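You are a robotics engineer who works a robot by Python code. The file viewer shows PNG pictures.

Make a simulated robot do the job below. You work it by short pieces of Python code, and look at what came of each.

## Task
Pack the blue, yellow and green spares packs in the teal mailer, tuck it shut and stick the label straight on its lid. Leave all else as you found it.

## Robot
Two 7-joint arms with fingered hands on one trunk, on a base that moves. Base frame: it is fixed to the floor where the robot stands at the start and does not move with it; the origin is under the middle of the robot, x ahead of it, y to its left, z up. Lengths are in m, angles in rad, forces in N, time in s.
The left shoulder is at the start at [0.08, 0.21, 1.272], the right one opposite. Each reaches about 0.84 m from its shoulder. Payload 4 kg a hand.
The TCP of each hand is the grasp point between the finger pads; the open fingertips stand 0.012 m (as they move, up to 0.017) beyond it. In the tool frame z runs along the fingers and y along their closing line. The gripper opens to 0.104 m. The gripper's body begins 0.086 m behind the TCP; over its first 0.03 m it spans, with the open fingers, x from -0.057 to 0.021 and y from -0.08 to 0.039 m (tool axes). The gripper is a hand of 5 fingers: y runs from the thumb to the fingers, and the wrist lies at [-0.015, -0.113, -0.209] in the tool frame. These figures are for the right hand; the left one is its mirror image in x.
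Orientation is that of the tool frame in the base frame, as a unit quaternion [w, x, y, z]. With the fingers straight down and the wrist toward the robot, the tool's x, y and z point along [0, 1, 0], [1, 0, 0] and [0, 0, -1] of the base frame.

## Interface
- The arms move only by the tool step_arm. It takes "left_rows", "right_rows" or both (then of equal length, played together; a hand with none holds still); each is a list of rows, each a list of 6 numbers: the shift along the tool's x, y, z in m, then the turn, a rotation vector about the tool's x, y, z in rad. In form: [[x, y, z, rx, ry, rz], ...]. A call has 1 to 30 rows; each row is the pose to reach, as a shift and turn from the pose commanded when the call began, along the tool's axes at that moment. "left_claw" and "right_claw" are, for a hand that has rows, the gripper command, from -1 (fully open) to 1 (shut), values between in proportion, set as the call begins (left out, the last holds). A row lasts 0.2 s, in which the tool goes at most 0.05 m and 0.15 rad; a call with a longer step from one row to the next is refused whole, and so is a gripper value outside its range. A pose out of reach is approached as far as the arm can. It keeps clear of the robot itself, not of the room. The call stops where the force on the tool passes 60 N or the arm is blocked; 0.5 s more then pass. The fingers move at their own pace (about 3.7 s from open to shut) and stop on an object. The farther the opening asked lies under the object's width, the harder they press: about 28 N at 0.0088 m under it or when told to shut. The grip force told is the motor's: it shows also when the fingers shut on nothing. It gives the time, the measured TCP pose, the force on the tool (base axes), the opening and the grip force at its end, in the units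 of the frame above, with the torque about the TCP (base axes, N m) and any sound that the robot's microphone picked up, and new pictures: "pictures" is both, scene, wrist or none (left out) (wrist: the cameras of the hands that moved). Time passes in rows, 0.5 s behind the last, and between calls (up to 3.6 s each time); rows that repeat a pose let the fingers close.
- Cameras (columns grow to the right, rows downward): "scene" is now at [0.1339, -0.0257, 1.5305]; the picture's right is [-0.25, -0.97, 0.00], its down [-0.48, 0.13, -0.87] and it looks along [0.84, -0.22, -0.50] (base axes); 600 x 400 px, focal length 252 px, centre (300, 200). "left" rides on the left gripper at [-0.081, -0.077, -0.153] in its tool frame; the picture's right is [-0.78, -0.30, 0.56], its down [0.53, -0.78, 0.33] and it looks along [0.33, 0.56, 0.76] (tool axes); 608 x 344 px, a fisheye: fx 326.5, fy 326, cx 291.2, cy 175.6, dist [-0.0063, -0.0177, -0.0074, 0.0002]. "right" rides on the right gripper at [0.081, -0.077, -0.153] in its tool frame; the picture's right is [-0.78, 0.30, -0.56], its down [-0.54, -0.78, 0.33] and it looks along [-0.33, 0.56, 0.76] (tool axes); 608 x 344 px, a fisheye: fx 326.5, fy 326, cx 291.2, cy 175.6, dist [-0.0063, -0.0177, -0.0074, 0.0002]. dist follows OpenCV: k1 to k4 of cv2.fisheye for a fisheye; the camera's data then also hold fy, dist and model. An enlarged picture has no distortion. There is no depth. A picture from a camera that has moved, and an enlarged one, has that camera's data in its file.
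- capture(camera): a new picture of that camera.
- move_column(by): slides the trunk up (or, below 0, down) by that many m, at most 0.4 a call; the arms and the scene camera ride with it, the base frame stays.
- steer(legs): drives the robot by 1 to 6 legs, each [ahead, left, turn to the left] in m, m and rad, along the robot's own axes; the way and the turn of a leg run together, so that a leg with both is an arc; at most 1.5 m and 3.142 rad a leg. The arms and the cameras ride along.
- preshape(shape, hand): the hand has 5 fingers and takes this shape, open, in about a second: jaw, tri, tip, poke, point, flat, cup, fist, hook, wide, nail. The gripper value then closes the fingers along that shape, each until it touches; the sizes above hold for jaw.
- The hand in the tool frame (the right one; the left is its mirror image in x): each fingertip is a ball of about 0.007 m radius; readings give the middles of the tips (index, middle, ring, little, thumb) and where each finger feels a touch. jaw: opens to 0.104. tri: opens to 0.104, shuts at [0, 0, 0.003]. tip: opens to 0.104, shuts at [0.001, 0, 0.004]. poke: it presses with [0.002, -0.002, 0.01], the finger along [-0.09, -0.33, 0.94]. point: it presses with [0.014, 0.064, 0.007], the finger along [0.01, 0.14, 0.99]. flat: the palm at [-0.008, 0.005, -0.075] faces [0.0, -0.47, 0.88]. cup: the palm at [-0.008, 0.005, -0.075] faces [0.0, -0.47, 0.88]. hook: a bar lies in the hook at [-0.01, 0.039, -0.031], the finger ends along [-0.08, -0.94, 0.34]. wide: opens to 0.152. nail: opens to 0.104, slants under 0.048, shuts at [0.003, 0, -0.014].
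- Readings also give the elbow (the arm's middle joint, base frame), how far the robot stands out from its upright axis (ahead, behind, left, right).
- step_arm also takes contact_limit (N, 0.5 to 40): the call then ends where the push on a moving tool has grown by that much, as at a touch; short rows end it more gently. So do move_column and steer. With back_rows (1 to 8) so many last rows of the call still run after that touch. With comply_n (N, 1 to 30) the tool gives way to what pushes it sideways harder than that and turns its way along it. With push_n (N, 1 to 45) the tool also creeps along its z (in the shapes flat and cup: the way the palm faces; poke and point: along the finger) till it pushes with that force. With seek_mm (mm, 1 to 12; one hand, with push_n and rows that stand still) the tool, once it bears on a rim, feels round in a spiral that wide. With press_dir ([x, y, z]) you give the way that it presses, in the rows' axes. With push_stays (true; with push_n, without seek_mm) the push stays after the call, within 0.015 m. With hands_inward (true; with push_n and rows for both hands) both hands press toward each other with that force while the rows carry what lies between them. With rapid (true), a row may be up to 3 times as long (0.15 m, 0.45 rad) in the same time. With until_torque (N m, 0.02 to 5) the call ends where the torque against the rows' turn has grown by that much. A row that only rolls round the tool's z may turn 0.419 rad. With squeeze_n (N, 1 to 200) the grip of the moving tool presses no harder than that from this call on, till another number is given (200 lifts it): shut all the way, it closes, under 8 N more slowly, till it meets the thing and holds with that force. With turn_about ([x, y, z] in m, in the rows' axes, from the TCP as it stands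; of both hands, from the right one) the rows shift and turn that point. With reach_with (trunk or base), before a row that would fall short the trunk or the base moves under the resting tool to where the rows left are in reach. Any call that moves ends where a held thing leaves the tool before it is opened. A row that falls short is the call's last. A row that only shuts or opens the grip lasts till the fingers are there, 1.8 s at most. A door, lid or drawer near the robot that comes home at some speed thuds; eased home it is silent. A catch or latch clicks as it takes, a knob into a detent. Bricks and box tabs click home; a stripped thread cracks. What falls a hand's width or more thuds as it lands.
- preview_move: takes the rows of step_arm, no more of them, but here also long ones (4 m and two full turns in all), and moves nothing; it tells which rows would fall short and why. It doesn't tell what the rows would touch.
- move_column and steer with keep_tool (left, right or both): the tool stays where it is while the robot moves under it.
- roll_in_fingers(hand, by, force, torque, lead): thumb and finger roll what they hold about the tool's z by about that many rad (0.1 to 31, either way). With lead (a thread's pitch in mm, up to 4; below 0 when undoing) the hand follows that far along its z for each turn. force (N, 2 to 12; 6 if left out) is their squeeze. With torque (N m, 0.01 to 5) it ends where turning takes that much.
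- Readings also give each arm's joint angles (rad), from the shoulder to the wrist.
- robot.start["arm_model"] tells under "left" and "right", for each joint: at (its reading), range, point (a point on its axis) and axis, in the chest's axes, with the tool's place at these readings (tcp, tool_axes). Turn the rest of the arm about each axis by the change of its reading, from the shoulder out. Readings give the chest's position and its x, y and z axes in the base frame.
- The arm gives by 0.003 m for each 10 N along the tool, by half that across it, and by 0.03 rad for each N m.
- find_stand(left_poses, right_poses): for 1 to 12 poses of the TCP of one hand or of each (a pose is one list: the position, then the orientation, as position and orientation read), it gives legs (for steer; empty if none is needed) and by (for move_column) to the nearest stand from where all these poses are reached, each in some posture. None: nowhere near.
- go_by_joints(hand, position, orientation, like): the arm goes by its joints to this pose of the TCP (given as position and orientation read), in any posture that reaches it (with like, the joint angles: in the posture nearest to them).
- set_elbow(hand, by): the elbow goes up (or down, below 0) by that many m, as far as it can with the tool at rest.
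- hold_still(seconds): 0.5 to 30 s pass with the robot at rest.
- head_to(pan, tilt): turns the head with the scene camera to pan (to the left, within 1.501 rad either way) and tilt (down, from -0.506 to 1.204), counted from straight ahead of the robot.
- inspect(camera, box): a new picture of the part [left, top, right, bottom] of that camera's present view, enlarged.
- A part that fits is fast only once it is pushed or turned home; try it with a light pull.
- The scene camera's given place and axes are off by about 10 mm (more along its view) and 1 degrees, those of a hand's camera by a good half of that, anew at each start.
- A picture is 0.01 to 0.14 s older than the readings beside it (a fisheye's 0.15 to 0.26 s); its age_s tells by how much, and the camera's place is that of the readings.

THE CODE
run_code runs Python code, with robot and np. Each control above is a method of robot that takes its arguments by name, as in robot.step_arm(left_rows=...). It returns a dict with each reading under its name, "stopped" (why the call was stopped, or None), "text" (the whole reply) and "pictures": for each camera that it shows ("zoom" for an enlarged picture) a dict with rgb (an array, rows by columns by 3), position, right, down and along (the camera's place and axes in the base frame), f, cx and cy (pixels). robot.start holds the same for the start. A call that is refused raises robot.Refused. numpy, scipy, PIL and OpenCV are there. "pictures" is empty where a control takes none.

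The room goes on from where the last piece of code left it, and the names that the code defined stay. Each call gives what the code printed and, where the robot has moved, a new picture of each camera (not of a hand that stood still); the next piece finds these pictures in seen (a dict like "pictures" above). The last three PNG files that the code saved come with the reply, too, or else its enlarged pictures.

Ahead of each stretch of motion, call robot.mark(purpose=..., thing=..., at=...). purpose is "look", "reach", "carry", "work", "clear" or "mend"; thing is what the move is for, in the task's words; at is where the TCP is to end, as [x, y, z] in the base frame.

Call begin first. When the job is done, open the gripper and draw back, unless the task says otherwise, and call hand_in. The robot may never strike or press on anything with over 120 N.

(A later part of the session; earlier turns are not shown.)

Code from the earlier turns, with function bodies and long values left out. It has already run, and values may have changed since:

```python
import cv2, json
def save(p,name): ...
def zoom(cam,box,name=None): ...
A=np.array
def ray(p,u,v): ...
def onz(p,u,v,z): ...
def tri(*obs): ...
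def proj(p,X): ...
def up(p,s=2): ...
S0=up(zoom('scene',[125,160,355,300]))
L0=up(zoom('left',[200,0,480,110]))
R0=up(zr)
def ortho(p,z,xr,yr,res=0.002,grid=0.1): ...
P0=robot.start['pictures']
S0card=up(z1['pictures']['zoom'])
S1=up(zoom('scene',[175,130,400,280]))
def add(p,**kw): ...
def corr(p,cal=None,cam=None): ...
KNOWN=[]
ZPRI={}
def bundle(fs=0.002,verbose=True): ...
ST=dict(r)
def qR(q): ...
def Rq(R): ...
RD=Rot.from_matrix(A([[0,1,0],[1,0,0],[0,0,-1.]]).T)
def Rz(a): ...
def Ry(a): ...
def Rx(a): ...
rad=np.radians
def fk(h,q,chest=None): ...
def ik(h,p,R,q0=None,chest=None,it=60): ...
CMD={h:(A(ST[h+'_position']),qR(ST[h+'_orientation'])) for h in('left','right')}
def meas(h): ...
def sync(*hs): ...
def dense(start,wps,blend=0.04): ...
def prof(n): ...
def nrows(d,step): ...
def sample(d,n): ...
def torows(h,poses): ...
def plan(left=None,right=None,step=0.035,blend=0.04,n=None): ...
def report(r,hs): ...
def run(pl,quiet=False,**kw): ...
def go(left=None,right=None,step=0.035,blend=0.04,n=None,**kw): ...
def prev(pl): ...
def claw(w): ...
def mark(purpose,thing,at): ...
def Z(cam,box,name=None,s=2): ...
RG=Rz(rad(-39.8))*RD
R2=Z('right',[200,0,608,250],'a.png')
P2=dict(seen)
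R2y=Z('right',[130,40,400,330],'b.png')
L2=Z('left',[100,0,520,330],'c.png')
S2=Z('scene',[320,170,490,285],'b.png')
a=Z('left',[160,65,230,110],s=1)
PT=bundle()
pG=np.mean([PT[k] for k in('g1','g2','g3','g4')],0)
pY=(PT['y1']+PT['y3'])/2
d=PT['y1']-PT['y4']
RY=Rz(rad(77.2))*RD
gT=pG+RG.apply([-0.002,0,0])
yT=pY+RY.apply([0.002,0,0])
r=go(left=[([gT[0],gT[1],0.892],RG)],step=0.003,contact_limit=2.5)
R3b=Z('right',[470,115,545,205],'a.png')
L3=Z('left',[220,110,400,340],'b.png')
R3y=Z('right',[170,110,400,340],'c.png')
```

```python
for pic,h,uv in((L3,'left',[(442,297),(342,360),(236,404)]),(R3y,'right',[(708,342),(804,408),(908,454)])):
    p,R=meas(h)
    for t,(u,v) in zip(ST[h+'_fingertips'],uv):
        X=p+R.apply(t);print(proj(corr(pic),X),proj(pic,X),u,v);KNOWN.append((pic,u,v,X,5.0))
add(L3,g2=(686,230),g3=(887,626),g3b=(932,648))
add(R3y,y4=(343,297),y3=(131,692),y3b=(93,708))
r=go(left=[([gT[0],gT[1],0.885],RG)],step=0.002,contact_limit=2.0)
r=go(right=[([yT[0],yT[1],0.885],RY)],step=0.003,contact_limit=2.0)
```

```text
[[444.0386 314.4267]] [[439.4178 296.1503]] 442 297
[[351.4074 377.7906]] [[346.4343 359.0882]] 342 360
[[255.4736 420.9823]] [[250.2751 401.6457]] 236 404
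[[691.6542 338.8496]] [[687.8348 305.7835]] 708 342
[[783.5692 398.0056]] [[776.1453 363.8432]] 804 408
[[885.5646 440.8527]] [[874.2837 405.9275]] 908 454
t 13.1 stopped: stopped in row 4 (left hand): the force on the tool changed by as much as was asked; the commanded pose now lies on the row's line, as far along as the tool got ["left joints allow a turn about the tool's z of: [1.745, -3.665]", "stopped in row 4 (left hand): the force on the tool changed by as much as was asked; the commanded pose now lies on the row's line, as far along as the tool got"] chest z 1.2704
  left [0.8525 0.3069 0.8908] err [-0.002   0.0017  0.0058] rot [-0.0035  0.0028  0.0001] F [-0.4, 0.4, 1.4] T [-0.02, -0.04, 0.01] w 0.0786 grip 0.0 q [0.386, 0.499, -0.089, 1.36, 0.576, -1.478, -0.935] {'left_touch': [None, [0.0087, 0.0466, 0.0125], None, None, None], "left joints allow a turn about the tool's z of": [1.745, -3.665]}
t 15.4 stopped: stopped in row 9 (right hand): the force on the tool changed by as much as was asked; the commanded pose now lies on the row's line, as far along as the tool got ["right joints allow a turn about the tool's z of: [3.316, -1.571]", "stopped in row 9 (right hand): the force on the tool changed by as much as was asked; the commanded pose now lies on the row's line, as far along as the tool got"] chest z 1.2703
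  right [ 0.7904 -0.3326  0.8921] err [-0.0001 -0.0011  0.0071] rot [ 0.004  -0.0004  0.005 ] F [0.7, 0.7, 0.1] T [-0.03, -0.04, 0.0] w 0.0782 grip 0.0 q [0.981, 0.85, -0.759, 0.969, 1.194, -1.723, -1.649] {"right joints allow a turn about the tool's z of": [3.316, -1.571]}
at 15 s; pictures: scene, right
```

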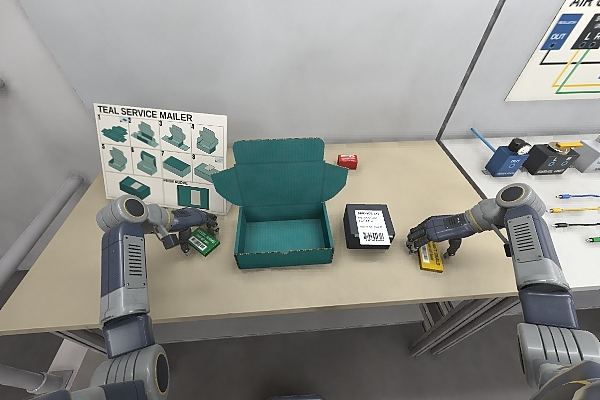

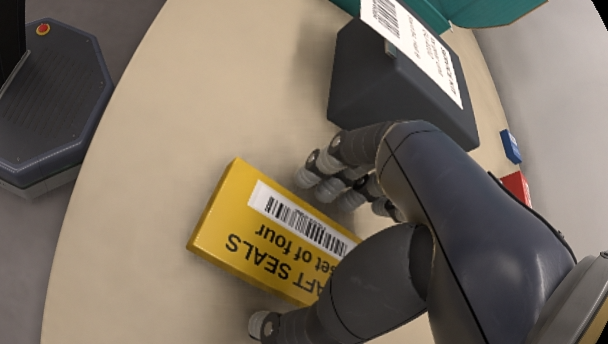

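```python
CMD['left']=(A([gT[0],gT[1],0.8905]),RG);CMD['right']=(A([yT[0],yT[1],0.8918]),RY)
def run(pl,quiet=False,**kw):
    n=len(next(iter(pl.values())));i=0
    while i<n:
        m=min(30,n-i);part={h:v[i:i+m] for h,v in pl.items()};old=dict(CMD)
        r=robot.step_arm(**{h+'_rows':torows(h,v) for h,v in part.items()},**kw);ST.clear();ST.update(r)
        for h,v in part.items():
            CMD[h]=v[-1]
            if r['stopped']:
                s,P,R=dense(old[h],v,0);p,Rm=meas(h)
                j=np.argmin(np.linalg.norm(P-p,axis=1)**2+(0.2*(R*Rm.inv()).magnitude())**2);CMD[h]=(P[j],R[int(j)])
        i+=m
        if r['stopped']:break
    if not quiet or r['stopped']:report(r,pl.keys())
    return r
def report(r,hs):
    known=('t:','left_','right_','trunk travel','robot x','stands out','chest ','head pan','left joints allow','right joints allow','stopped in')
    print('t',r['t'],'stopped:',r['stopped'],[l for l in r['text'].split('\n') if not l.startswith(known)],'chest',r['chest position'])
    for h in hs:
        p,R=meas(h)
        print(' ',h,p,'err',p-CMD[h][0],'rot',(R*CMD[h][1].inv()).as_rotvec(),'F',r[h+'_ft_force'],'T',r[h+'_wrist_torque'],'w',r[h+'_gripper_width'],'grip',r[h+'_finger_force'],'q',r[h+'_joint angles'],'touch',r.get(h+'_touch'))
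ZT=0.879
for k in('FLbot','FRbot','g3b','y3b','red','cardBR'):ZPRI[k]=(ZT+0.001,0.001)
PT=bundle()
c=corr(R3b)
B=[onz(c,u,v,ZT) for u,v in[(318,374),(403,636),(539,714)]];print(B,np.linalg.norm(B[0]-B[1]),np.linalg.norm(B[2]-B[1]))
for hh in(0.02,0.025,0.03):print(hh,[onz(c,u,v,ZT+hh) for u,v in[(424,329),(515,597),(649,681),(556,418)]])
print('back edge',onz(c,380,0,ZT),onz(c,630,800,ZT))
```

```text
scene [-0.0026  0.0025  0.0034 -0.0135 -0.0003 -0.0093  0.0001] [0.0011 0.0012 0.0016 0.0017 0.0012 0.0009 0.0019]
left [-0.0009  0.0006  0.0048  0.0011  0.0076  0.0069 -0.0019] [0.0005 0.0005 0.0008 0.0013 0.0014 0.0011 0.002 ]
right [-0.0012 -0.0043  0.0095  0.0016 -0.0065 -0.0007 -0.0021] [0.0005 0.0005 0.0009 0.0013 0.0015 0.0011 0.0022]
FLbot [0.7655 0.1904 0.881 ] [0.0009 0.0006 0.0009] [0.9, 1.0, 1.7, 3.0]
FLtop [0.7655 0.1884 0.9567] [0.0008 0.0006 0.001 ] [2.4, 1.9, 1.7, 1.7, 1.3]
FRbot [ 0.7739 -0.0548  0.8808] [0.0006 0.0005 0.0007] [0.7, 2.0, 2.7, 1.1, 2.4, 4.7]
FRtop [ 0.7748 -0.0529  0.9544] [0.0009 0.0005 0.0012] [2.6, 1.1, 0.8, 1.9, 0.8]
notchL [0.7698 0.079  0.9546] [0.0007 0.0005 0.0008] [2.1, 0.6, 1.0, 2.2, 1.5]
notchR [0.7703 0.0565 0.9546] [0.0007 0.0005 0.0008] [2.1, 1.1, 2.6, 0.2, 0.6]
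inBR [ 0.9275 -0.0418  0.8848] [0.0011 0.0009 0.0011] [2.0, 2.7, 1.5, 3.2, 3.5]
inBL [0.9184 0.1878 0.8875] [0.0015 0.0011 0.0016] [1.0, 5.7, 0.8, 4.3, 3.2]
hingeL [0.9247 0.1868 0.9557] [0.0021 0.0006 0.0016] [1.1, 1.8, 1.1, 3.6]
hingeR [ 0.9308 -0.0408  0.9574] [0.0021 0.0006 0.0017] [1.5, 2.6, 0.4, 1.7]
earLtip [0.9213 0.2489 1.0809] [0.0012 0.0005 0.0007] [3.0, 2.2, 0.4, 2.5, 3.0, 4.4]
earRtip [ 0.9329 -0.1022  1.0804] [0.0013 0.0006 0.0008] [0.2, 1.5, 0.1, 2.0, 2.4]
earR2 [ 0.9324 -0.1025  1.0232] [0.0007 0.0005 0.0007] [3.6, 2.2, 1.3, 0.7, 0.5, 2.6, 2.2]
g1 [0.9048 0.3256 0.8939] [0.0024 0.0011 0.0031] [0.3, 1.6, 0.9, 1.0]
g2 [0.8481 0.2555 0.8927] [0.0009 0.0004 0.0013] [1.0, 1.3, 0.6, 2.4, 5.8, 1.8]
g3 [0.8073 0.2898 0.8907] [0.0008 0.0004 0.0015] [0.9, 2.9, 2.8, 1.4, 4.7, 1.4]
g4 [0.8625 0.3595 0.8926] [0.0021 0.0012 0.0022] [0.6, 0.8, 0.7, 0.1]
g3b [0.8061 0.2898 0.8808] [0.0006 0.0004 0.0009] [2.1, 1.5, 0.8, 6.7, 1.9]
lab1 [ 0.8972 -0.1323  0.9558] [0.0007 0.0005 0.0008] [1.5, 2.0, 0.8, 1.4, 0.2, 0.6]
lab2 [ 0.8958 -0.2093  0.9541] [0.0022 0.001  0.0019] [0.7, 0.7, 4.1, 3.5]
lab3 [ 0.7787 -0.2017  0.955 ] [0.0005 0.0004 0.0007] [1.4, 1.6, 2.3, 2.3, 1.0, 1.1, 1.9]
lab4 [ 0.7829 -0.1257  0.9553] [0.0005 0.0005 0.0007] [0.6, 3.3, 0.5, 2.1, 0.7, 1.5, 0.1]
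y1 [ 0.8513 -0.3173  0.8933] [0.0008 0.0005 0.0012] [1.1, 1.1, 1.1, 0.6]
red [ 1.1675 -0.2015  0.8805] [0.0026 0.0012 0.001 ] [1.1, 2.7, 1.4]
earL2 [0.9218 0.2489 1.0227] [0.0015 0.0006 0.001 ] [1.2, 2.6, 1.7, 2.3, 5.8]
lidL [0.9229 0.1854 1.1111] [0.0013 0.0006 0.0009] [1.2, 1.9, 1.2, 3.6]
lidR [ 0.9306 -0.039   1.111 ] [0.0013 0.0005 0.0008] [1.4, 0.5, 1.0, 2.0, 1.4]
cardBR [0.9563 0.2555 0.8805] [0.0015 0.0008 0.001 ] [1.4, 0.7, 2.0, 1.7]
dotA [0.9249 0.1596 1.0249] [0.0011 0.0006 0.0008] [2.2, 1.5, 1.6, 0.6, 1.3]
dotE [ 0.9309 -0.0631  1.0627] [0.0007 0.0005 0.0006] [0.8, 1.1, 0.3, 6.4, 3.0, 0.8, 1.3]
dotT [0.9263 0.0216 1.1613] [0.0012 0.0008 0.0009] [1.0, 2.1, 1.4]
cardTR [1.1002 0.2225 1.1451] [0.0048 0.0009 0.0013] [0.0, 0.0]
y3 [ 0.7341 -0.347   0.8914] [0.0005 0.0004 0.0013] [1.0, 6.3, 2.6]
y4 [ 0.7459 -0.2937  0.8919] [0.0005 0.0005 0.001 ] [2.2, 3.7, 2.0]
y3b [ 0.7337 -0.3469  0.879 ] [0.0004 0.0004 0.0009] [3.1, 4.9, 2.3]
cost 105.75951698809315
[array([1.2465, 0.0008, 0.879 ]), array([ 1.2525, -0.0549,  0.879 ]), array([ 1.3086, -0.0473,  0.879 ])] 0.05597175832655796 0.056573140416736396
0.02 [array([ 1.2388, -0.0042,  0.899 ]), array([ 1.244 , -0.0596,  0.899 ]), array([ 1.2991, -0.0527,  0.899 ]), array([1.2943, 0.004 , 0.899 ])]
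0.025 [array([ 1.2213, -0.0163,  0.904 ]), array([ 1.2264, -0.07  ,  0.904 ]), array([ 1.2797, -0.0633,  0.904 ]), array([ 1.275 , -0.0084,  0.904 ])]
0.03 [array([ 1.2038, -0.0285,  0.909 ]), array([ 1.2087, -0.0804,  0.909 ]), array([ 1.2603, -0.0739,  0.909 ]), array([ 1.2558, -0.0208,  0.909 ])]
back edge [1.3427 0.1564 0.879 ] [ 1.3436 -0.0519  0.879 ]
at 15 s; pictures: none, as the robot has not moved
```

```python
mark('reach','green and yellow spares packs',[yT[0],yT[1],0.8928])
pl={'left':[(A([gT[0],gT[1],0.892]),RG)]*6,'right':[(A([yT[0],yT[1],0.8928]),RY)]*6}
r=run(pl,left_claw=1,right_claw=1,squeeze_n=12)
print(ST['left_fingertips'],ST['right_fingertips'])
L4=Z('left',[220,110,400,340],s=1);R4=Z('right',[170,110,400,340],s=1);save(np.hstack([L4['rgb'],R4['rgb']]),'a.png')
S4=Z('scene',[395,175,545,275],'b.png')
```

```text
t 17.0 stopped: None [] chest [0.3099, 0.049, 1.2704]
  left [0.8528 0.3077 0.8941] err [-0.0017  0.0025  0.0021] rot [-0.0017  0.0036  0.0001] F [0.2, 0.4, 1.0] T [0.02, -0.02, 0.01] w 0.0509 grip 11.6 q [0.387, 0.503, -0.089, 1.36, 0.576, -1.484, -0.935] touch [[-0.0054, 0.0251, 0.0038], [0.0104, 0.0253, 0.0039], [0.0266, 0.0238, 0.0007], None, [-0.0002, -0.0305, 0.0031]]
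  right [ 0.7903 -0.3324  0.8924] err [-0.0002 -0.0009 -0.0004] rot [ 0.004  -0.0004  0.003 ] F [0.4, 0.5, 1.1] T [0.02, 0.01, 0.0] w 0.0521 grip 10.4 q [0.981, 0.85, -0.759, 0.97, 1.194, -1.723, -1.649] touch [[0.0064, 0.0249, 0.0059], None, None, None, [-0.0004, -0.0308, 0.0029]]
[[-0.006, 0.0312, 0.0044], [0.011, 0.0306, 0.0046], [0.0273, 0.0301, 0.0004], [0.0425, 0.0272, -0.012], [-0.0009, -0.0356, 0.0036]] [[0.0063, 0.0295, 0.0041], [-0.0108, 0.0327, 0.0037], [-0.027, 0.0309, 0.0], [-0.043, 0.0242, -0.0111], [-0.0001, -0.0379, 0.0022]]
at 17 s; pictures: scene, right, left, a.png, b.png
```

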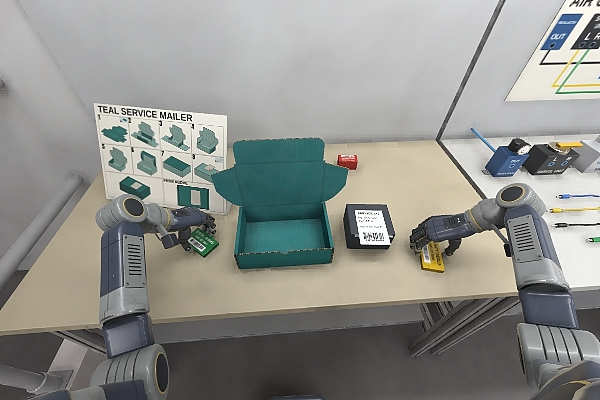

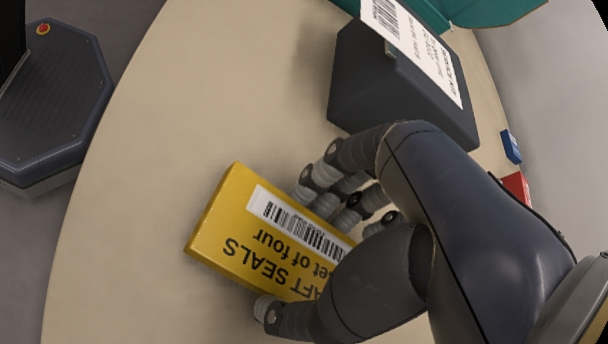

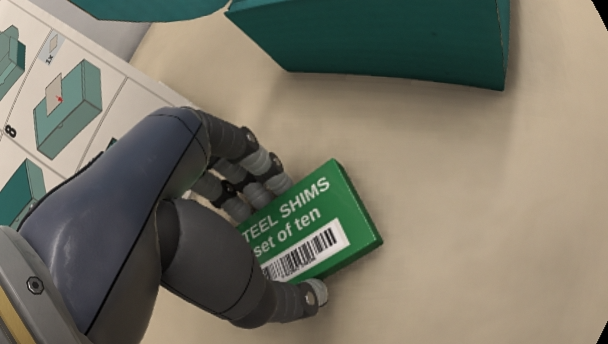

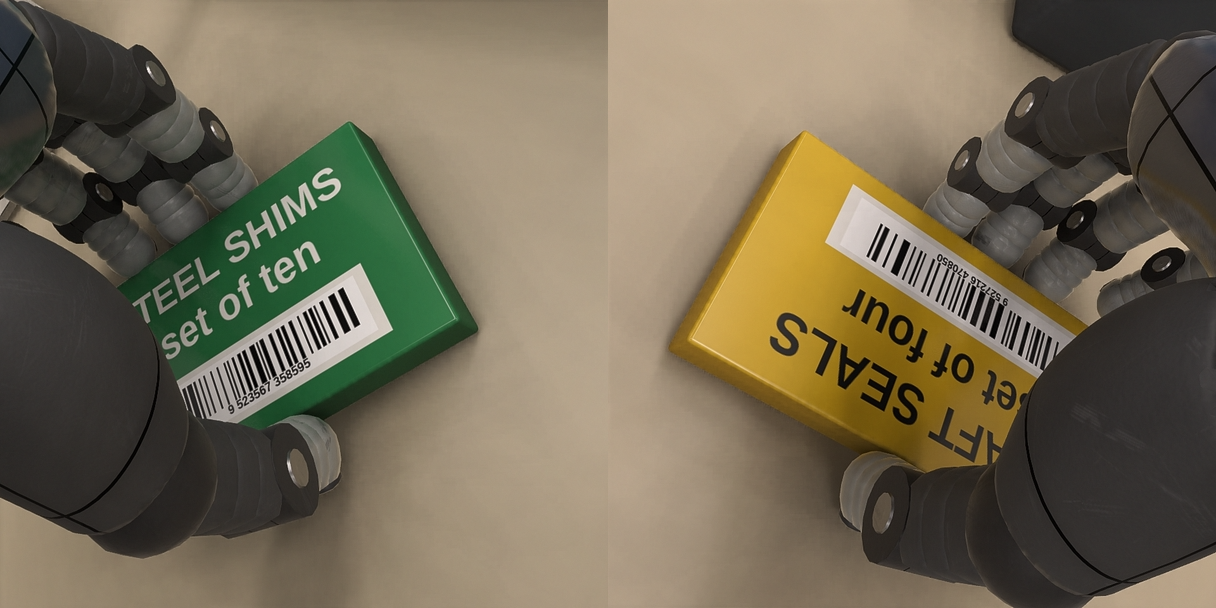

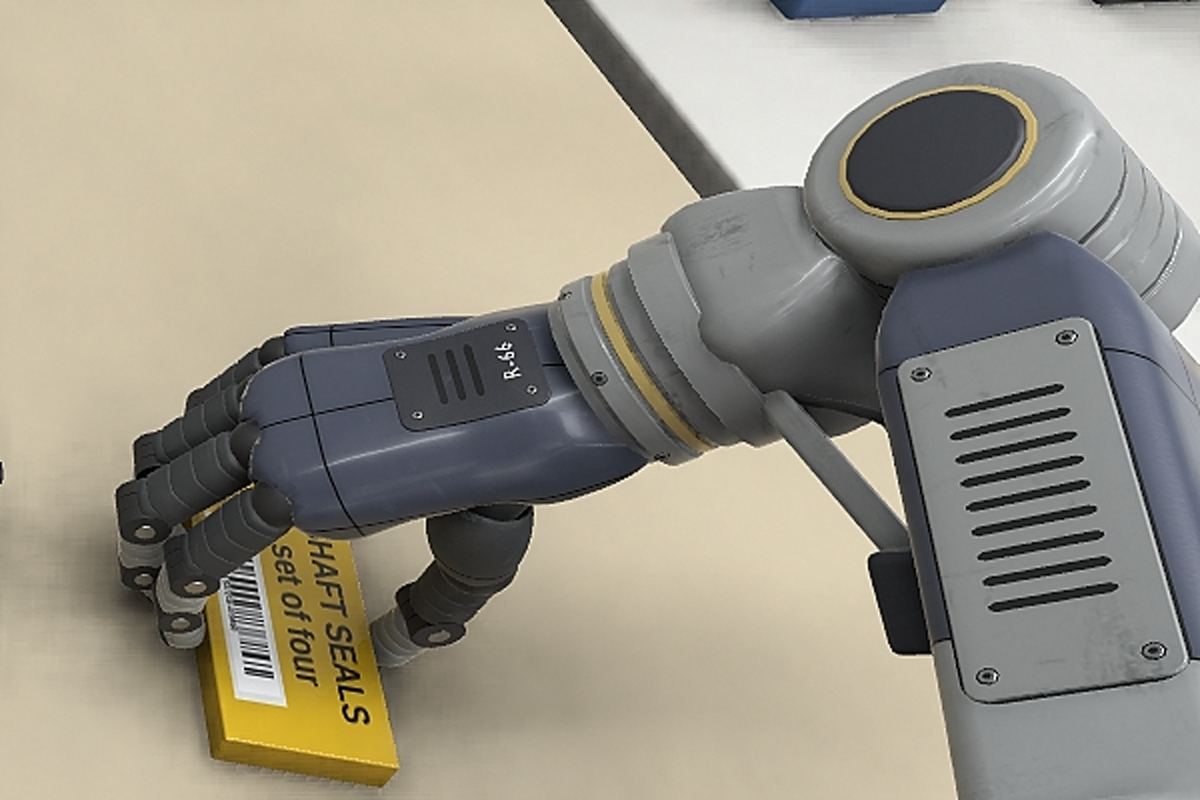

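```python
p,R=meas('right');T=lambda X:R.inv().apply(X-p)
for nm,a,b in(('thIP',(275,512),(441,637)),('DIP',(353,160),(181,624)),('PIP',(416,104),(196,587)),('thMCP',(460,540),(478,560))):
    X,e=tri((corr(R4),*a),(corr(S4),*b));print(nm,T(X),e)
def onplane(pic,u,v,P,n):
    o,d=ray(pic,u,v);return o+d*((A(P)-o)@n)/(d@n)
for uv in[(466,628),(490,592),(520,572),(533,535),(533,508),(570,503),(640,470)]:
    print(uv,T(onplane(corr(S4),*uv,p+R.apply([0.004,0,0]),R.apply([1,0,0]))))
# box frame
byaw=np.arctan2(PT['FRbot'][0]-PT['FLbot'][0],PT['FLbot'][1]-PT['FRbot'][1]);print(np.degrees(byaw))
RB=Rz(byaw);OB=(PT['lidL']+PT['lidR'])/2;OB[2]=ZT
toB=lambda X:RB.inv().apply(A(X)-OB)
frB=lambda X:OB+RB.apply(A(X,float))
print(OB)
for k in('FLbot','FRbot','FLtop','FRtop','notchL','notchR','inBL','inBR','hingeL','hingeR','lidL','lidR','earLtip','earRtip','earL2','earR2','dotA','dotE','dotT','cardBR','cardTR','lab1','lab4'):print(k,toB(PT[k]))
```

```text
thIP [ 0.0099 -0.0444 -0.0168] [0.0006, 0.0006]
DIP [ 0.0155  0.0379 -0.0093] [0.0006, 0.0006]
PIP [ 0.0175  0.0419 -0.0344] [0.0006, 0.0006]
thMCP [ 0.0001 -0.0434 -0.052 ] [0.0015, 0.0015]
(466, 628) [ 0.004  -0.0536 -0.0168]
(490, 592) [ 0.004  -0.0517 -0.0386]
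(520, 572) [ 0.004  -0.0553 -0.0515]
(533, 535) [ 0.004  -0.0503 -0.0714]
(533, 508) [ 0.004  -0.0443 -0.0847]
(570, 503) [ 0.004  -0.0529 -0.0897]
(640, 470) [ 0.004  -0.0636 -0.1099]
1.965220980774235
[0.9268 0.0732 0.879 ]
FLbot [-0.1572  0.1226  0.002 ]
FRbot [-0.1572 -0.1227  0.0018]
FLtop [-0.1572  0.1207  0.0777]
FRtop [-0.1562 -0.1209  0.0754]
notchL [-0.1567  0.0112  0.0756]
notchR [-0.1569 -0.0113  0.0756]
inBL [-0.0045  0.1148  0.0085]
inBR [-0.0032 -0.115   0.0058]
hingeL [0.0018 0.1136 0.0767]
hingeR [ 0.0002 -0.1141  0.0784]
lidL [0.     0.1123 0.2321]
lidR [-0.     -0.1123  0.232 ]
earLtip [0.0006 0.1758 0.2019]
earRtip [ 0.0001 -0.1755  0.2014]
earL2 [0.001  0.1758 0.1437]
earR2 [-0.0004 -0.1758  0.1442]
dotA [0.0011 0.0864 0.1459]
dotE [-0.0005 -0.1363  0.1837]
dotT [-0.0022 -0.0515  0.2823]
cardBR [0.0358 0.1812 0.0015]
cardTR [0.1785 0.1433 0.2661]
lab1 [-0.0366 -0.2043  0.0768]
lab4 [-0.1506 -0.1938  0.0763]
at 17 s; pictures: none, as the robot has not moved
```

```python
def caps(a,b,r,n=None):
    a,b=A(a,float),A(b,float);n=n or max(2,int(np.linalg.norm(b-a)/(0.6*r))+1)
    return [np.r_[a+(b-a)*t,r] for t in np.linspace(0,1,n)]
def hand_spheres(h,w=0.052):
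    y=w/2+0.006;S=[]
    for x,zt,zm in((0.006,0.004,-0.068),(-0.011,0.004,-0.066),(-0.029,0,-0.068),(-0.046,-0.012,-0.072)):
        tip=A([x,y,zt]);m=A([x*1.05,0.02 if x!=-0.011 else 0.026,zm]);d=tip-m;nn=A([0,d[2],-d[1]]);nn/=np.linalg.norm(nn)
        pip=m+0.5*d+0.015*nn;dip=m+0.83*d+0.009*nn
        S+=caps(tip,dip,0.008)+caps(dip,pip,0.009)+caps(pip,m,0.0095)
    tip=A([0,-y-0.003,0.003]);ip=A([0,-0.022-0.72*y,-0.017]);mc=A([0,-0.028-0.42*y,-0.052]);cm=A([0,-0.028,-0.09])
    S+=caps(tip,ip,0.009)+caps(ip,mc,0.011)+caps(mc,cm,0.015)
    for x in(0.005,-0.017,-0.04):S+=caps([x,0.018,-0.08],[x*0.7-0.004,-0.035,-0.115],0.017)
    S+=caps([-0.015,-0.05,-0.126],[-0.015,-0.085,-0.172],0.034)
    S+=caps([0.081,-0.077,-0.153],[0.085,-0.083,-0.162],0.024,2)+caps([0.081,-0.08,-0.16],[0,-0.08,-0.16],0.01)
    S=A(S)
    if h=='left':S[:,0]*=-1
    return S
def body(h,p,R,w=0.052,q=None,chest=None):
    S=hand_spheres(h,w);S[:,:3]=p+R.apply(S[:,:3])
    if q is None:return S
    _,_,pts,axs=fk(h,q,chest)
    E=caps(pts[5]-axs[5]*0.02,pts[5]+axs[5]*0.02,0.044)+caps(pts[5],pts[4],0.045)+caps(pts[3]-axs[3]*0.025,pts[3]+axs[3]*0.025,0.06)+caps(pts[3],pts[4],0.05)+caps(pts[1],pts[3],0.06)
    return np.vstack([S,A(E)])
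def overlay(pic,S,name=None,col=(255,0,0)):
    c=corr(pic);im=pic['rgb'].copy();uv=proj(c,S[:,:3]);dd=(S[:,:3]-c['position'])@c['along']
    for (u,v),d,r in zip(uv,dd,S[:,3]):
        if d>0.03:cv2.circle(im,(int(u),int(v)),max(1,int(c['f']*r/d)),col,1)
    if name:save(im,name)
    return im
def poly_pts(poly,res=0.006):
    poly=A(poly,np.float32);lo,hi=poly.min(0),poly.max(0)
    G=[(a,b) for a in np.arange(lo[0],hi[0],res) for b in np.arange(lo[1],hi[1],res) if cv2.pointPolygonTest(poly*1000,(float(a*1000),float(b*1000)),False)>=0]
    for a,b in zip(poly,np.roll(poly,-1,0)):G+=list(np.linspace(a,b,max(2,int(np.linalg.norm(b-a)/0.003))))
    return A(G,float)
HZ=0.078;LL=0.152;HW=0.1123
EARP=[(0,0.003),(0.016,0.008),(0.03,0.018),(0.047,0.038),(0.0635,0.066),(0.0635,0.1237),(0,0.148)]
TUCKP=[(-0.108,0),(0.108,0),(0.108,0.052),(0.102,0.066),(0.088,0.071),(-0.088,0.071),(-0.102,0.066),(-0.108,0.052)]
EAR=poly_pts(EARP);TUCK=poly_pts(TUCKP);LID=poly_pts([(-HW,0),(HW,0),(HW,LL),(-HW,LL)])
def lidpt(phi,s,y,n):
    # phi: 0 shut, 90 deg upright; s along lid from hinge, n toward the inside
    s,y,n=np.broadcast_arrays(s,y,n)
    return frB(np.stack([-s*np.cos(phi)-n*np.sin(phi),y,HZ+s*np.sin(phi)-n*np.cos(phi)],-1))
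def lidcloud(phi=np.pi/2,eL=0,eR=0,tk=0,E=EAR,T=TUCK):
    return dict(lid=lidpt(phi,LID[:,1],LID[:,0],0),earL=lidpt(phi,E[:,1],HW+E[:,0]*np.cos(eL),E[:,0]*np.sin(eL)),earR=lidpt(phi,E[:,1],-HW-E[:,0]*np.cos(eR),E[:,0]*np.sin(eR)),tuck=lidpt(phi,LL+T[:,1]*np.cos(tk),T[:,0],T[:,1]*np.sin(tk)))
def walls():
    W=poly_pts([(-0.157,0),(0,0),(0,0.0765),(-0.157,0.0765)]);F=poly_pts([(-0.123,0),(0.123,0),(0.123,0.0765),(-0.123,0.0765)])
    return frB(np.vstack([np.c_[W[:,0],np.full(len(W),y),W[:,1]] for y in(-0.125,-0.1145,0.1145,0.125)]+[np.c_[np.full(len(F),x),F] for x in(-0.157,-0.154,-0.002)]))
c=corr(S0card);cardBL=onz(c,112,752,ZT);print(cardBL)
uu,vv=np.meshgrid(np.linspace(0,1,50),np.linspace(0,1,40))
CARD=PT['cardBR']+uu.reshape(-1,1)*(cardBL-PT['cardBR'])+vv.reshape(-1,1)*(PT['cardTR']-PT['cardBR'])
c=corr(S2);DT=A([onz(c,u,v,0.954) for u,v in[(192,236),(473,239),(535,448),(222,444)]]);print(DT,[onz(c,u,v,0.954) for u,v in[(250,462),(516,466)]])
D2=np.vstack([poly_pts(DT[:,:2]),poly_pts(A([PT['lab%d'%i][:2] for i in(1,2,3,4)]))]);DISP=np.c_[D2,np.full(len(D2),0.955)]
from scipy.spatial import cKDTree
def clear(S,obst):
    return {k:round(float((cKDTree(v).query(S[:,:3])[0]-S[:,3]).min()),4) for k,v in obst.items()}
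def sweep(h,poses,obst,w=0.052,q=None,chest=None):
    out={};em=0;T={k:cKDTree(v) for k,v in obst.items()}
    for i,(p,R) in enumerate(poses):
        q,e=ik(h,p,R,q,chest);em=max(em,e);S=body(h,p,R,w,q,chest)
        c={k:float((t.query(S[:,:3])[0]-S[:,3]).min()) for k,t in T.items()}
        m=S[:,0]+S[:,3]>0.655
        c['table']=float((S[m,2]-S[m,3]).min()-ZT) if m.any() else 1;c['wall']=float(1.343-(S[:,0]+S[:,3]).max())
        for k,v in c.items():
            if k not in out or v<out[k][0]:out[k]=(round(v,4),i)
    print(h,'ik err',round(em,4),'q',q,out);return q
overlay(S4,body('right',*meas('right'),0.052,ST['right_joint angles']),'a.png')
OBST=dict(lidcloud(),walls=walls(),card=CARD,disp=DISP)
overlay(S1,np.c_[np.vstack(list(lidcloud(E=A(EARP),T=A(TUCKP)).values())[1:]),np.full(22,0.001)],'b.png')
RYp=Rz(byaw+np.pi/2)*RD;RGp=Rz(byaw-np.pi/2)*RD
yP=frB([-0.084,-0.0555,0.018]);gP=frB([-0.084,0.0555,0.018])
pl=plan(right=[([yT[0],yT[1]+0.02,1.0],RY),([yP[0],yP[1],1.0],RYp),(yP,RYp)]);sweep('right',pl['right'],OBST);prev(pl)
pl=plan(left=[([gT[0]-0.02,gT[1],1.0],Rz(rad(-50))*RD),([gP[0],gP[1],1.0],RGp),(gP,RGp)]);sweep('left',pl['left'],OBST);prev(pl)
```

```text
[1.0503 0.6744 0.879 ]
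[[ 0.9242 -0.1128  0.954 ]
 [ 0.9181 -0.231   0.954 ]
 [ 0.811  -0.2247  0.954 ]
 [ 0.8174 -0.1061  0.954 ]] [array([ 0.8088, -0.1152,  0.954 ]), array([ 0.8032, -0.215 ,  0.954 ])]
right ik err 0.0001 q [ 0.2574  0.8709 -0.8455  0.9968  1.2102 -1.4024 -1.2078] {'lid': (0.0262, 16), 'earL': (0.1228, 14), 'earR': (0.0201, 17), 'tuck': (0.0359, 13), 'walls': (0.0026, 16), 'card': (0.2039, 17), 'disp': (0.033, 5), 'table': (0.006, 17), 'wall': (0.426, 13)}
every row is in reach
right fingertips at the last pose, as now bent (base frame): [[0.836, 0.044, 0.894], [0.852, 0.048, 0.894], [0.869, 0.047, 0.898], [0.885, 0.041, 0.91], [0.844, -0.023, 0.894]]
left ik err 0.0001 q [ 0.1025  0.7039 -0.2685  1.0804  0.8122 -1.6229 -1.3192] {'lid': (0.0182, 7), 'earL': (0.0143, 5), 'earR': (0.1228, 11), 'tuck': (0.0331, 8), 'walls': (0.0026, 13), 'card': (0.0611, 0), 'disp': (0.1808, 12), 'table': (0.006, 14), 'wall': (0.4189, 0)}
every row is in reach
left fingertips at the last pose, as now bent (base frame): [[0.835, 0.096, 0.895], [0.852, 0.096, 0.895], [0.868, 0.098, 0.899], [0.884, 0.101, 0.911], [0.837, 0.163, 0.896]]
at 17 s; pictures: scene, a.png, b.png
```

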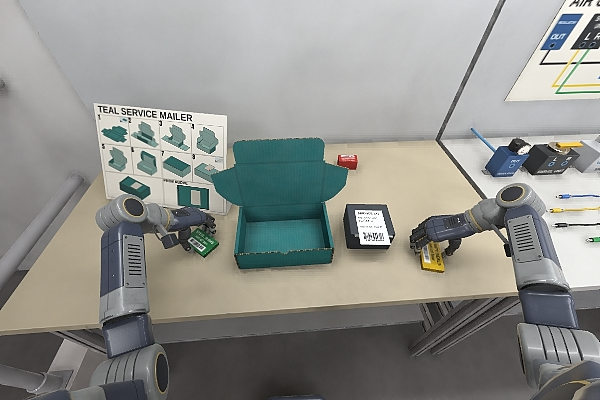

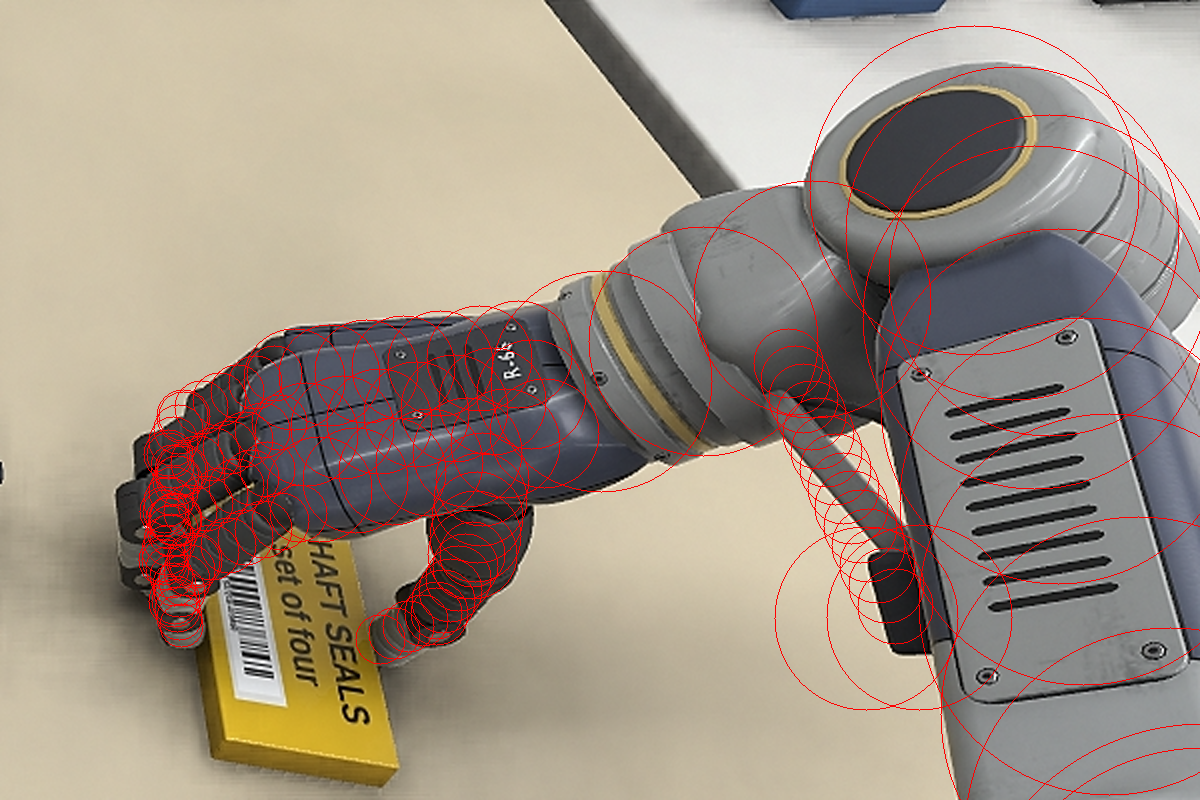

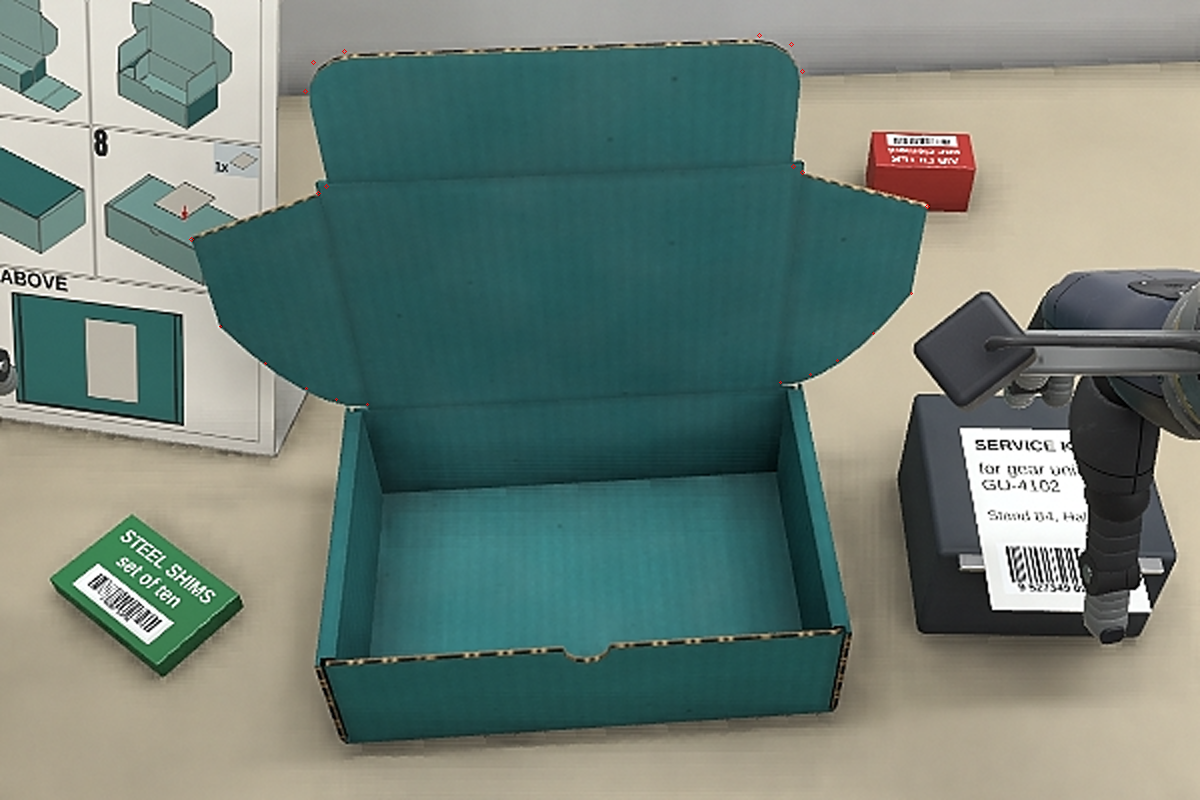

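```python
TUCKP=[(-0.1065,0),(0.1065,0),(0.1065,0.05),(0.101,0.063),(0.088,0.068),(-0.088,0.068),(-0.101,0.063),(-0.1065,0.05)];TUCK=poly_pts(TUCKP)
def inhand(h,pic,uvs,z):
    p,R=meas(h);return A([R.inv().apply(onz(corr(pic),u,v,z)-p) for u,v in uvs])
a=inhand('right',R4,[(196,130),(85,343)],0.892);print(a)
b=inhand('left',L4,[(350,121),(456,319)],0.8915);print(b)
yP=frB([-0.082,-0.0555,0.018]);gP=frB([-0.084,0.0555,0.018])
mark('carry','yellow and green spares packs',[yP[0],yP[1],0.995])
r=go(right=[([yT[0],yT[1]+0.01,1.01],RY),([yP[0],yP[1],0.995],RYp)],left=[([gT[0]-0.005,gT[1],0.94],RG),([gT[0]-0.03,gT[1],1.0],Rz(rad(-65))*RD)],step=0.035,blend=0.05,squeeze_n=15)
print(ST['left_fingertips'],ST['right_fingertips'])
R5=Z('right',[130,80,420,340],'a.png')
```

```text
[[ 0.0523  0.0258  0.0005]
 [ 0.0522 -0.0289  0.0003]]
[[-0.0415  0.0303  0.0027]
 [-0.0425 -0.0243  0.0028]]
t 21.4 stopped: None [] chest [0.3115, 0.0501, 1.271]
  left [0.8227 0.307  1.0024] err [-0.0018  0.0018  0.0024] rot [-0.0004  0.002   0.0012] F [-0.1, 0.4, -1.1] T [0.02, 0.0, 0.02] w 0.0478 grip 15.3 q [0.438, 0.733, -0.106, 1.408, 0.78, -1.943, -1.122] touch [[-0.0056, 0.0262, 0.0038], [0.0115, 0.0255, 0.0039], [0.0276, 0.0249, -0.0009], None, [0.0003, -0.0297, 0.003]]
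  right [0.8436 0.0141 0.9936] err [-0.0031 -0.0008 -0.0014] rot [-0.002   0.002   0.0037] F [-0.8, 0.2, -1.4] T [0.03, 0.0, 0.0] w 0.0473 grip 14.6 q [0.319, 1.035, -0.897, 1.155, 1.337, -1.527, -1.012] touch [[0.0065, 0.0256, 0.0041], [-0.0105, 0.025, 0.0043], [-0.027, 0.0244, -0.0005], None, [0.0011, -0.0288, 0.0029]]
[[-0.006, 0.0312, 0.0044], [0.011, 0.0306, 0.0046], [0.0273, 0.0301, 0.0004], [0.043, 0.0267, -0.0125], [0.0, -0.0334, 0.0031]] [[0.0056, 0.03, 0.0033], [-0.0115, 0.0308, 0.0036], [-0.0268, 0.0307, -0.0005], [-0.0431, 0.0262, -0.0119], [0.0005, -0.0346, 0.0025]]
at 21 s; pictures: scene, right, left, a.png
```

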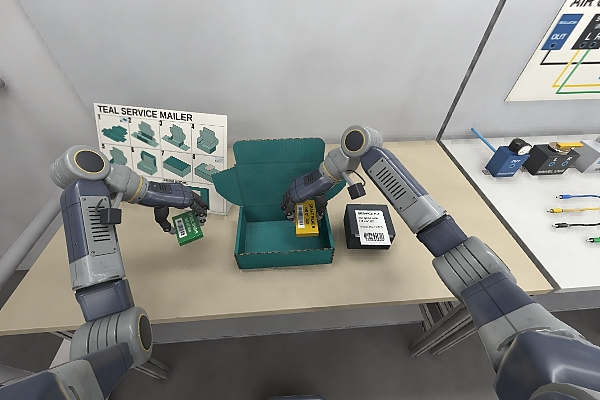

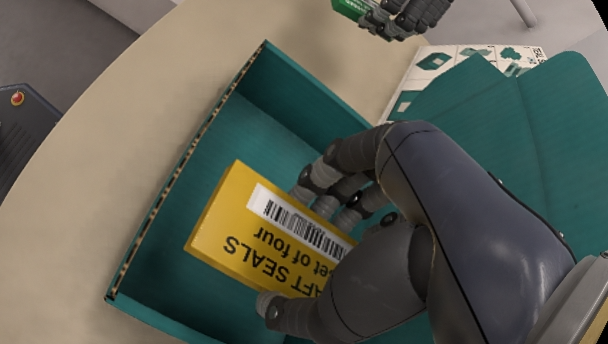

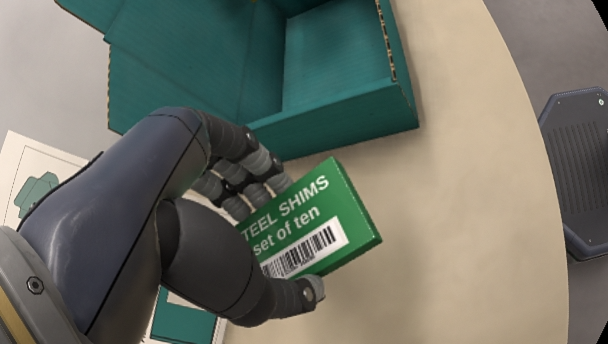

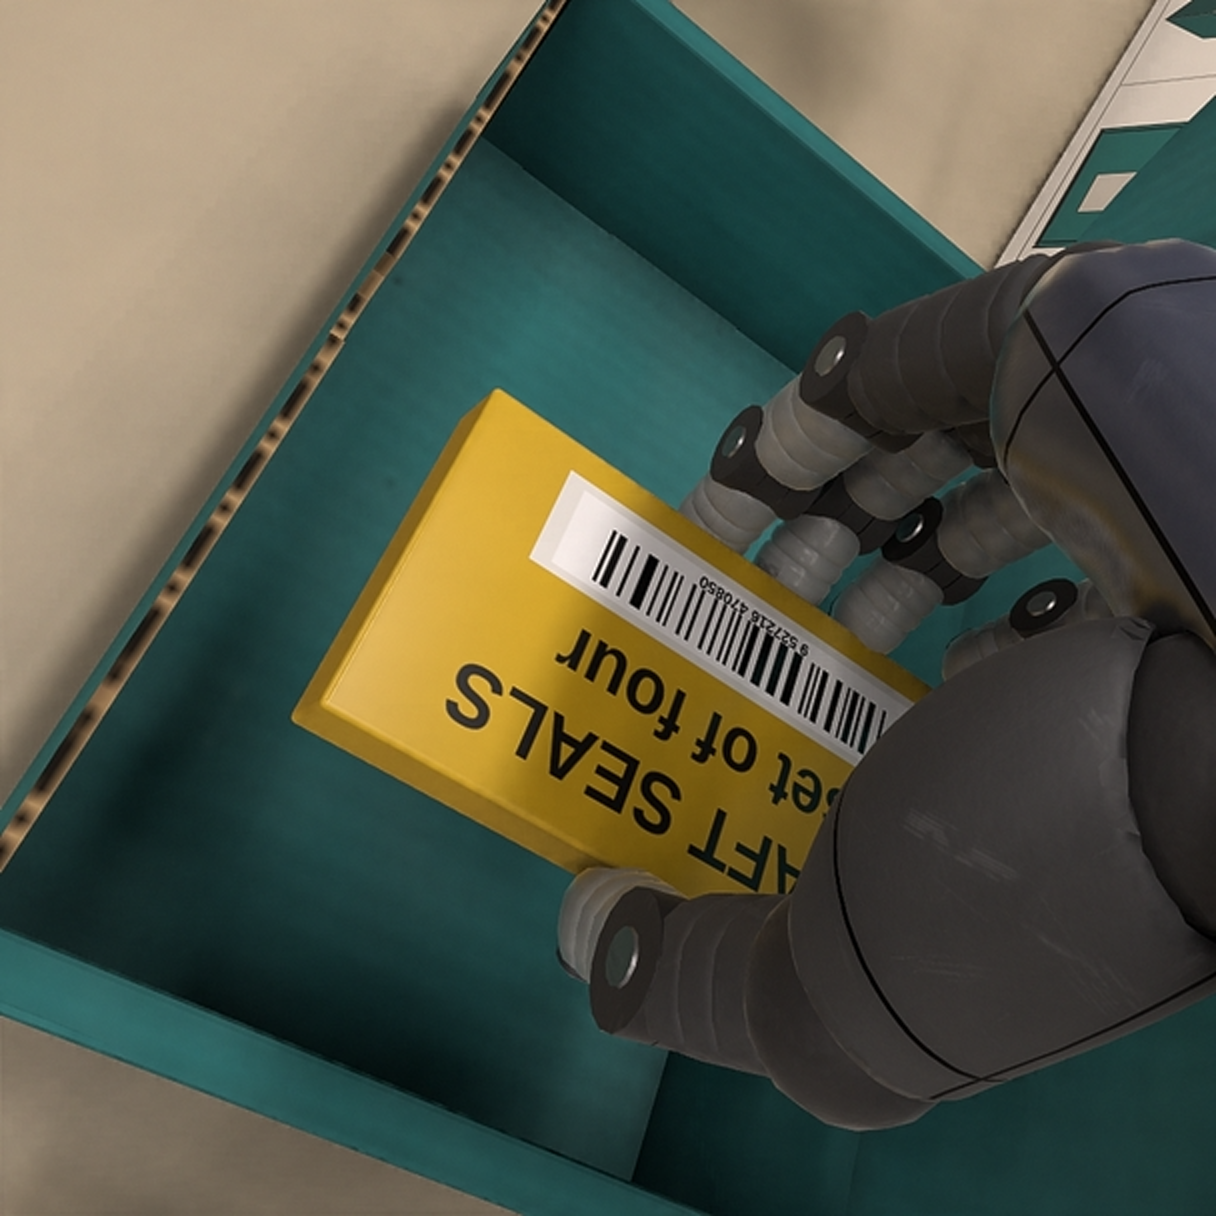

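```python
yP=frB([-0.075,-0.0555,0.0175])
mark('carry','yellow spares pack',yP)
r=go(right=[(yP+[0,0,0.008],RYp)],step=0.025)
if not r['stopped']:
    r=go(right=[(yP+[0,0,-0.002],RYp)],step=0.003,contact_limit=2.5)
S5=Z('scene',[225,185,345,275],'a.png')
```

```text
t 23.3 stopped: None [] chest [0.3114, 0.0502, 1.271]
  right [0.8513 0.0162 0.9044] err [-0.0024  0.001  -0.0001] rot [-0.002   0.002   0.0037] F [0.8, 0.3, -0.7] T [0.02, -0.01, -0.04] w 0.0473 grip 15.2 q [0.279, 0.915, -0.916, 0.991, 1.276, -1.384, -1.196] touch [[0.0062, 0.025, 0.004], [-0.0106, 0.0254, 0.0043], [-0.0269, 0.0248, 0.0003], None, [0.0017, -0.0294, 0.0033]]
t 24.6 stopped: None [] chest [0.3114, 0.0502, 1.2711]
  right [0.8512 0.0151 0.8961] err [-0.0025 -0.0001  0.0016] rot [-0.002   0.002   0.0037] F [0.0, -0.4, 0.4] T [0.03, 0.05, 0.0] w 0.0473 grip 14.9 q [0.276, 0.904, -0.916, 0.974, 1.272, -1.37, -1.215] touch [[0.0066, 0.0262, 0.0053], [-0.0112, 0.0254, 0.0043], [-0.0274, 0.0254, -0.0003], None, [0.0004, -0.0293, 0.0035]]
at 25 s; pictures: scene, right, a.png
```

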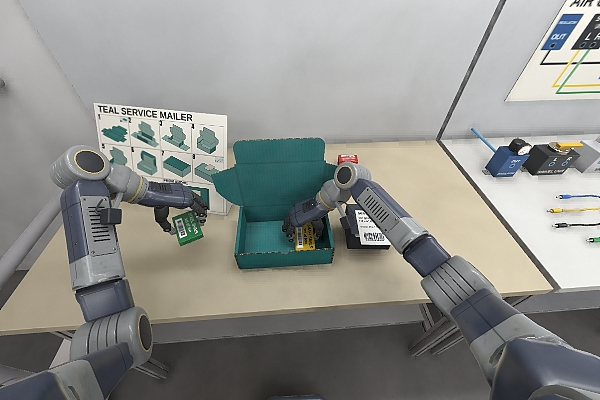

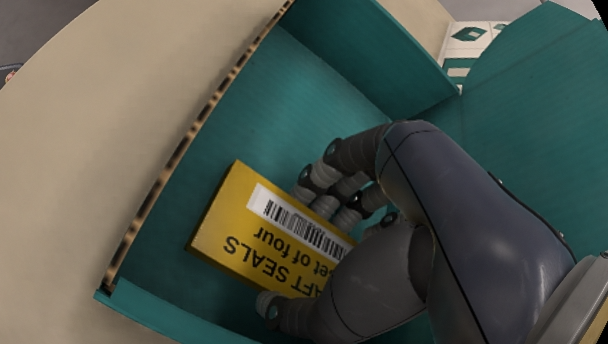

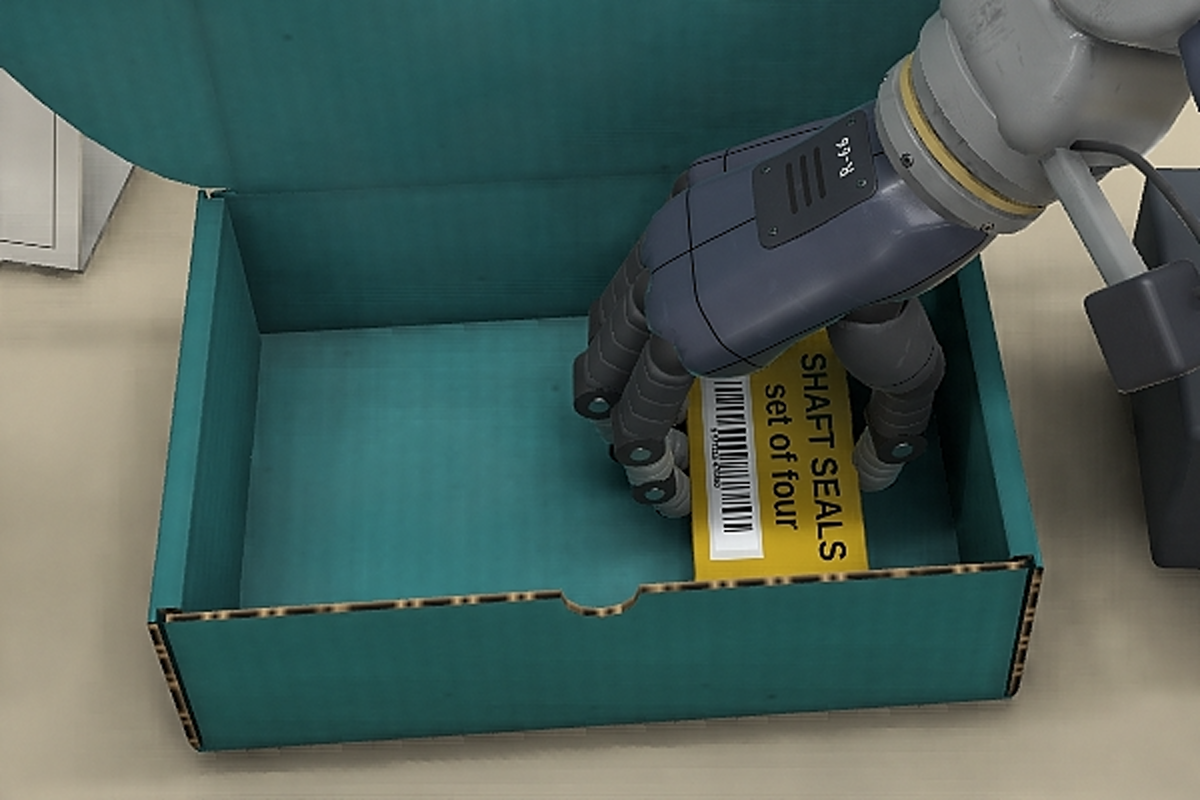

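```python
for c_ in P0:P0[c_]['cam']=c_
def linefit(*segs):
    M=[];b=[]
    for p,a,c in segs:
        p=corr(p);o,d1=ray(p,*a);_,d2=ray(p,*c);n=np.cross(d1,d2);n/=np.linalg.norm(n);M.append(n);b.append(n@o)
    M=A(M);print(M);return np.linalg.lstsq(M[:,[0,2]],A(b),rcond=None)[0]
print('shelf edge x,z',linefit((P0['scene'],(135,393),(362,332)),(L0,(752,1216),(1216,920)),(R0,(0,885),(525,1216))))
print('table edge',linefit((S0,(450,797),(890,698)),(L0,(232,1216),(1216,480)),(R0,(0,455),(840,1028))))
# e-stop button and column foot, seen from two right-hand poses
Rr=dict(seen['right'],cam='right')
print('estop',tri((corr(P2['right']),44,52),(corr(Rr),14,73)))
for z in(0.2,0.25,0.3):print(z,onz(corr(P2['right']),30,73,z),onz(corr(P2['right']),8,113,z),onz(corr(P2['right']),88,62,z),onz(corr(P2['right']),109,102,z),onz(corr(P2['right']),88,170,z))
pB=A([1.2775,-0.023,0.894])
for tilt in(20,30,40):
    Rb=Rz(rad(7))*Ry(rad(-tilt))*Rz(rad(90))*RD
    f=robot.find_stand(right_poses=[list(pB)+Rq(Rb),list(pB+[-0.02,0,0.06])+Rq(Rb)]);print(tilt,f['text'])
```

```text
[[-0.8853 -0.0112 -0.4648]
 [-0.9303 -0.0441 -0.3641]
 [-0.9269  0.0409 -0.373 ]]
shelf edge x,z [0.7346 0.3852]
[[-0.7756 -0.0229 -0.6309]
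 [-0.8037 -0.0314 -0.5942]
 [-0.7746 -0.0259 -0.6319]]
table edge [0.703  0.8267]
estop (array([0.2163, 0.2496, 0.2446]), [0.004, 0.004])
0.2 [0.2003 0.177  0.2   ] [0.21   0.0129 0.2   ] [0.3799 0.3104 0.2   ] [0.527  0.1954 0.2   ] [ 0.5596 -0.049   0.2   ]
0.25 [0.226  0.1477 0.25  ] [ 0.2352 -0.0078  0.25  ] [0.3962 0.2742 0.25  ] [0.5356 0.1651 0.25  ] [ 0.5665 -0.0664  0.25  ]
0.3 [0.2517 0.1184 0.3   ] [ 0.2604 -0.0285  0.3   ] [0.4125 0.2379 0.3   ] [0.5442 0.1348 0.3   ] [ 0.5734 -0.0839  0.3   ]
20 legs: [[0.15, -0.15, 0.0], [0.0, 0.0, 1.047]]
by: -0.1
30 legs: [[0.15, -0.15, 0.0], [0.0, 0.0, 1.047]]
by: -0.1
40 legs: [[0.15, -0.15, 0.0], [0.0, 0.0, 1.047]]
by: -0.2
at 25 s; pictures: scene
```

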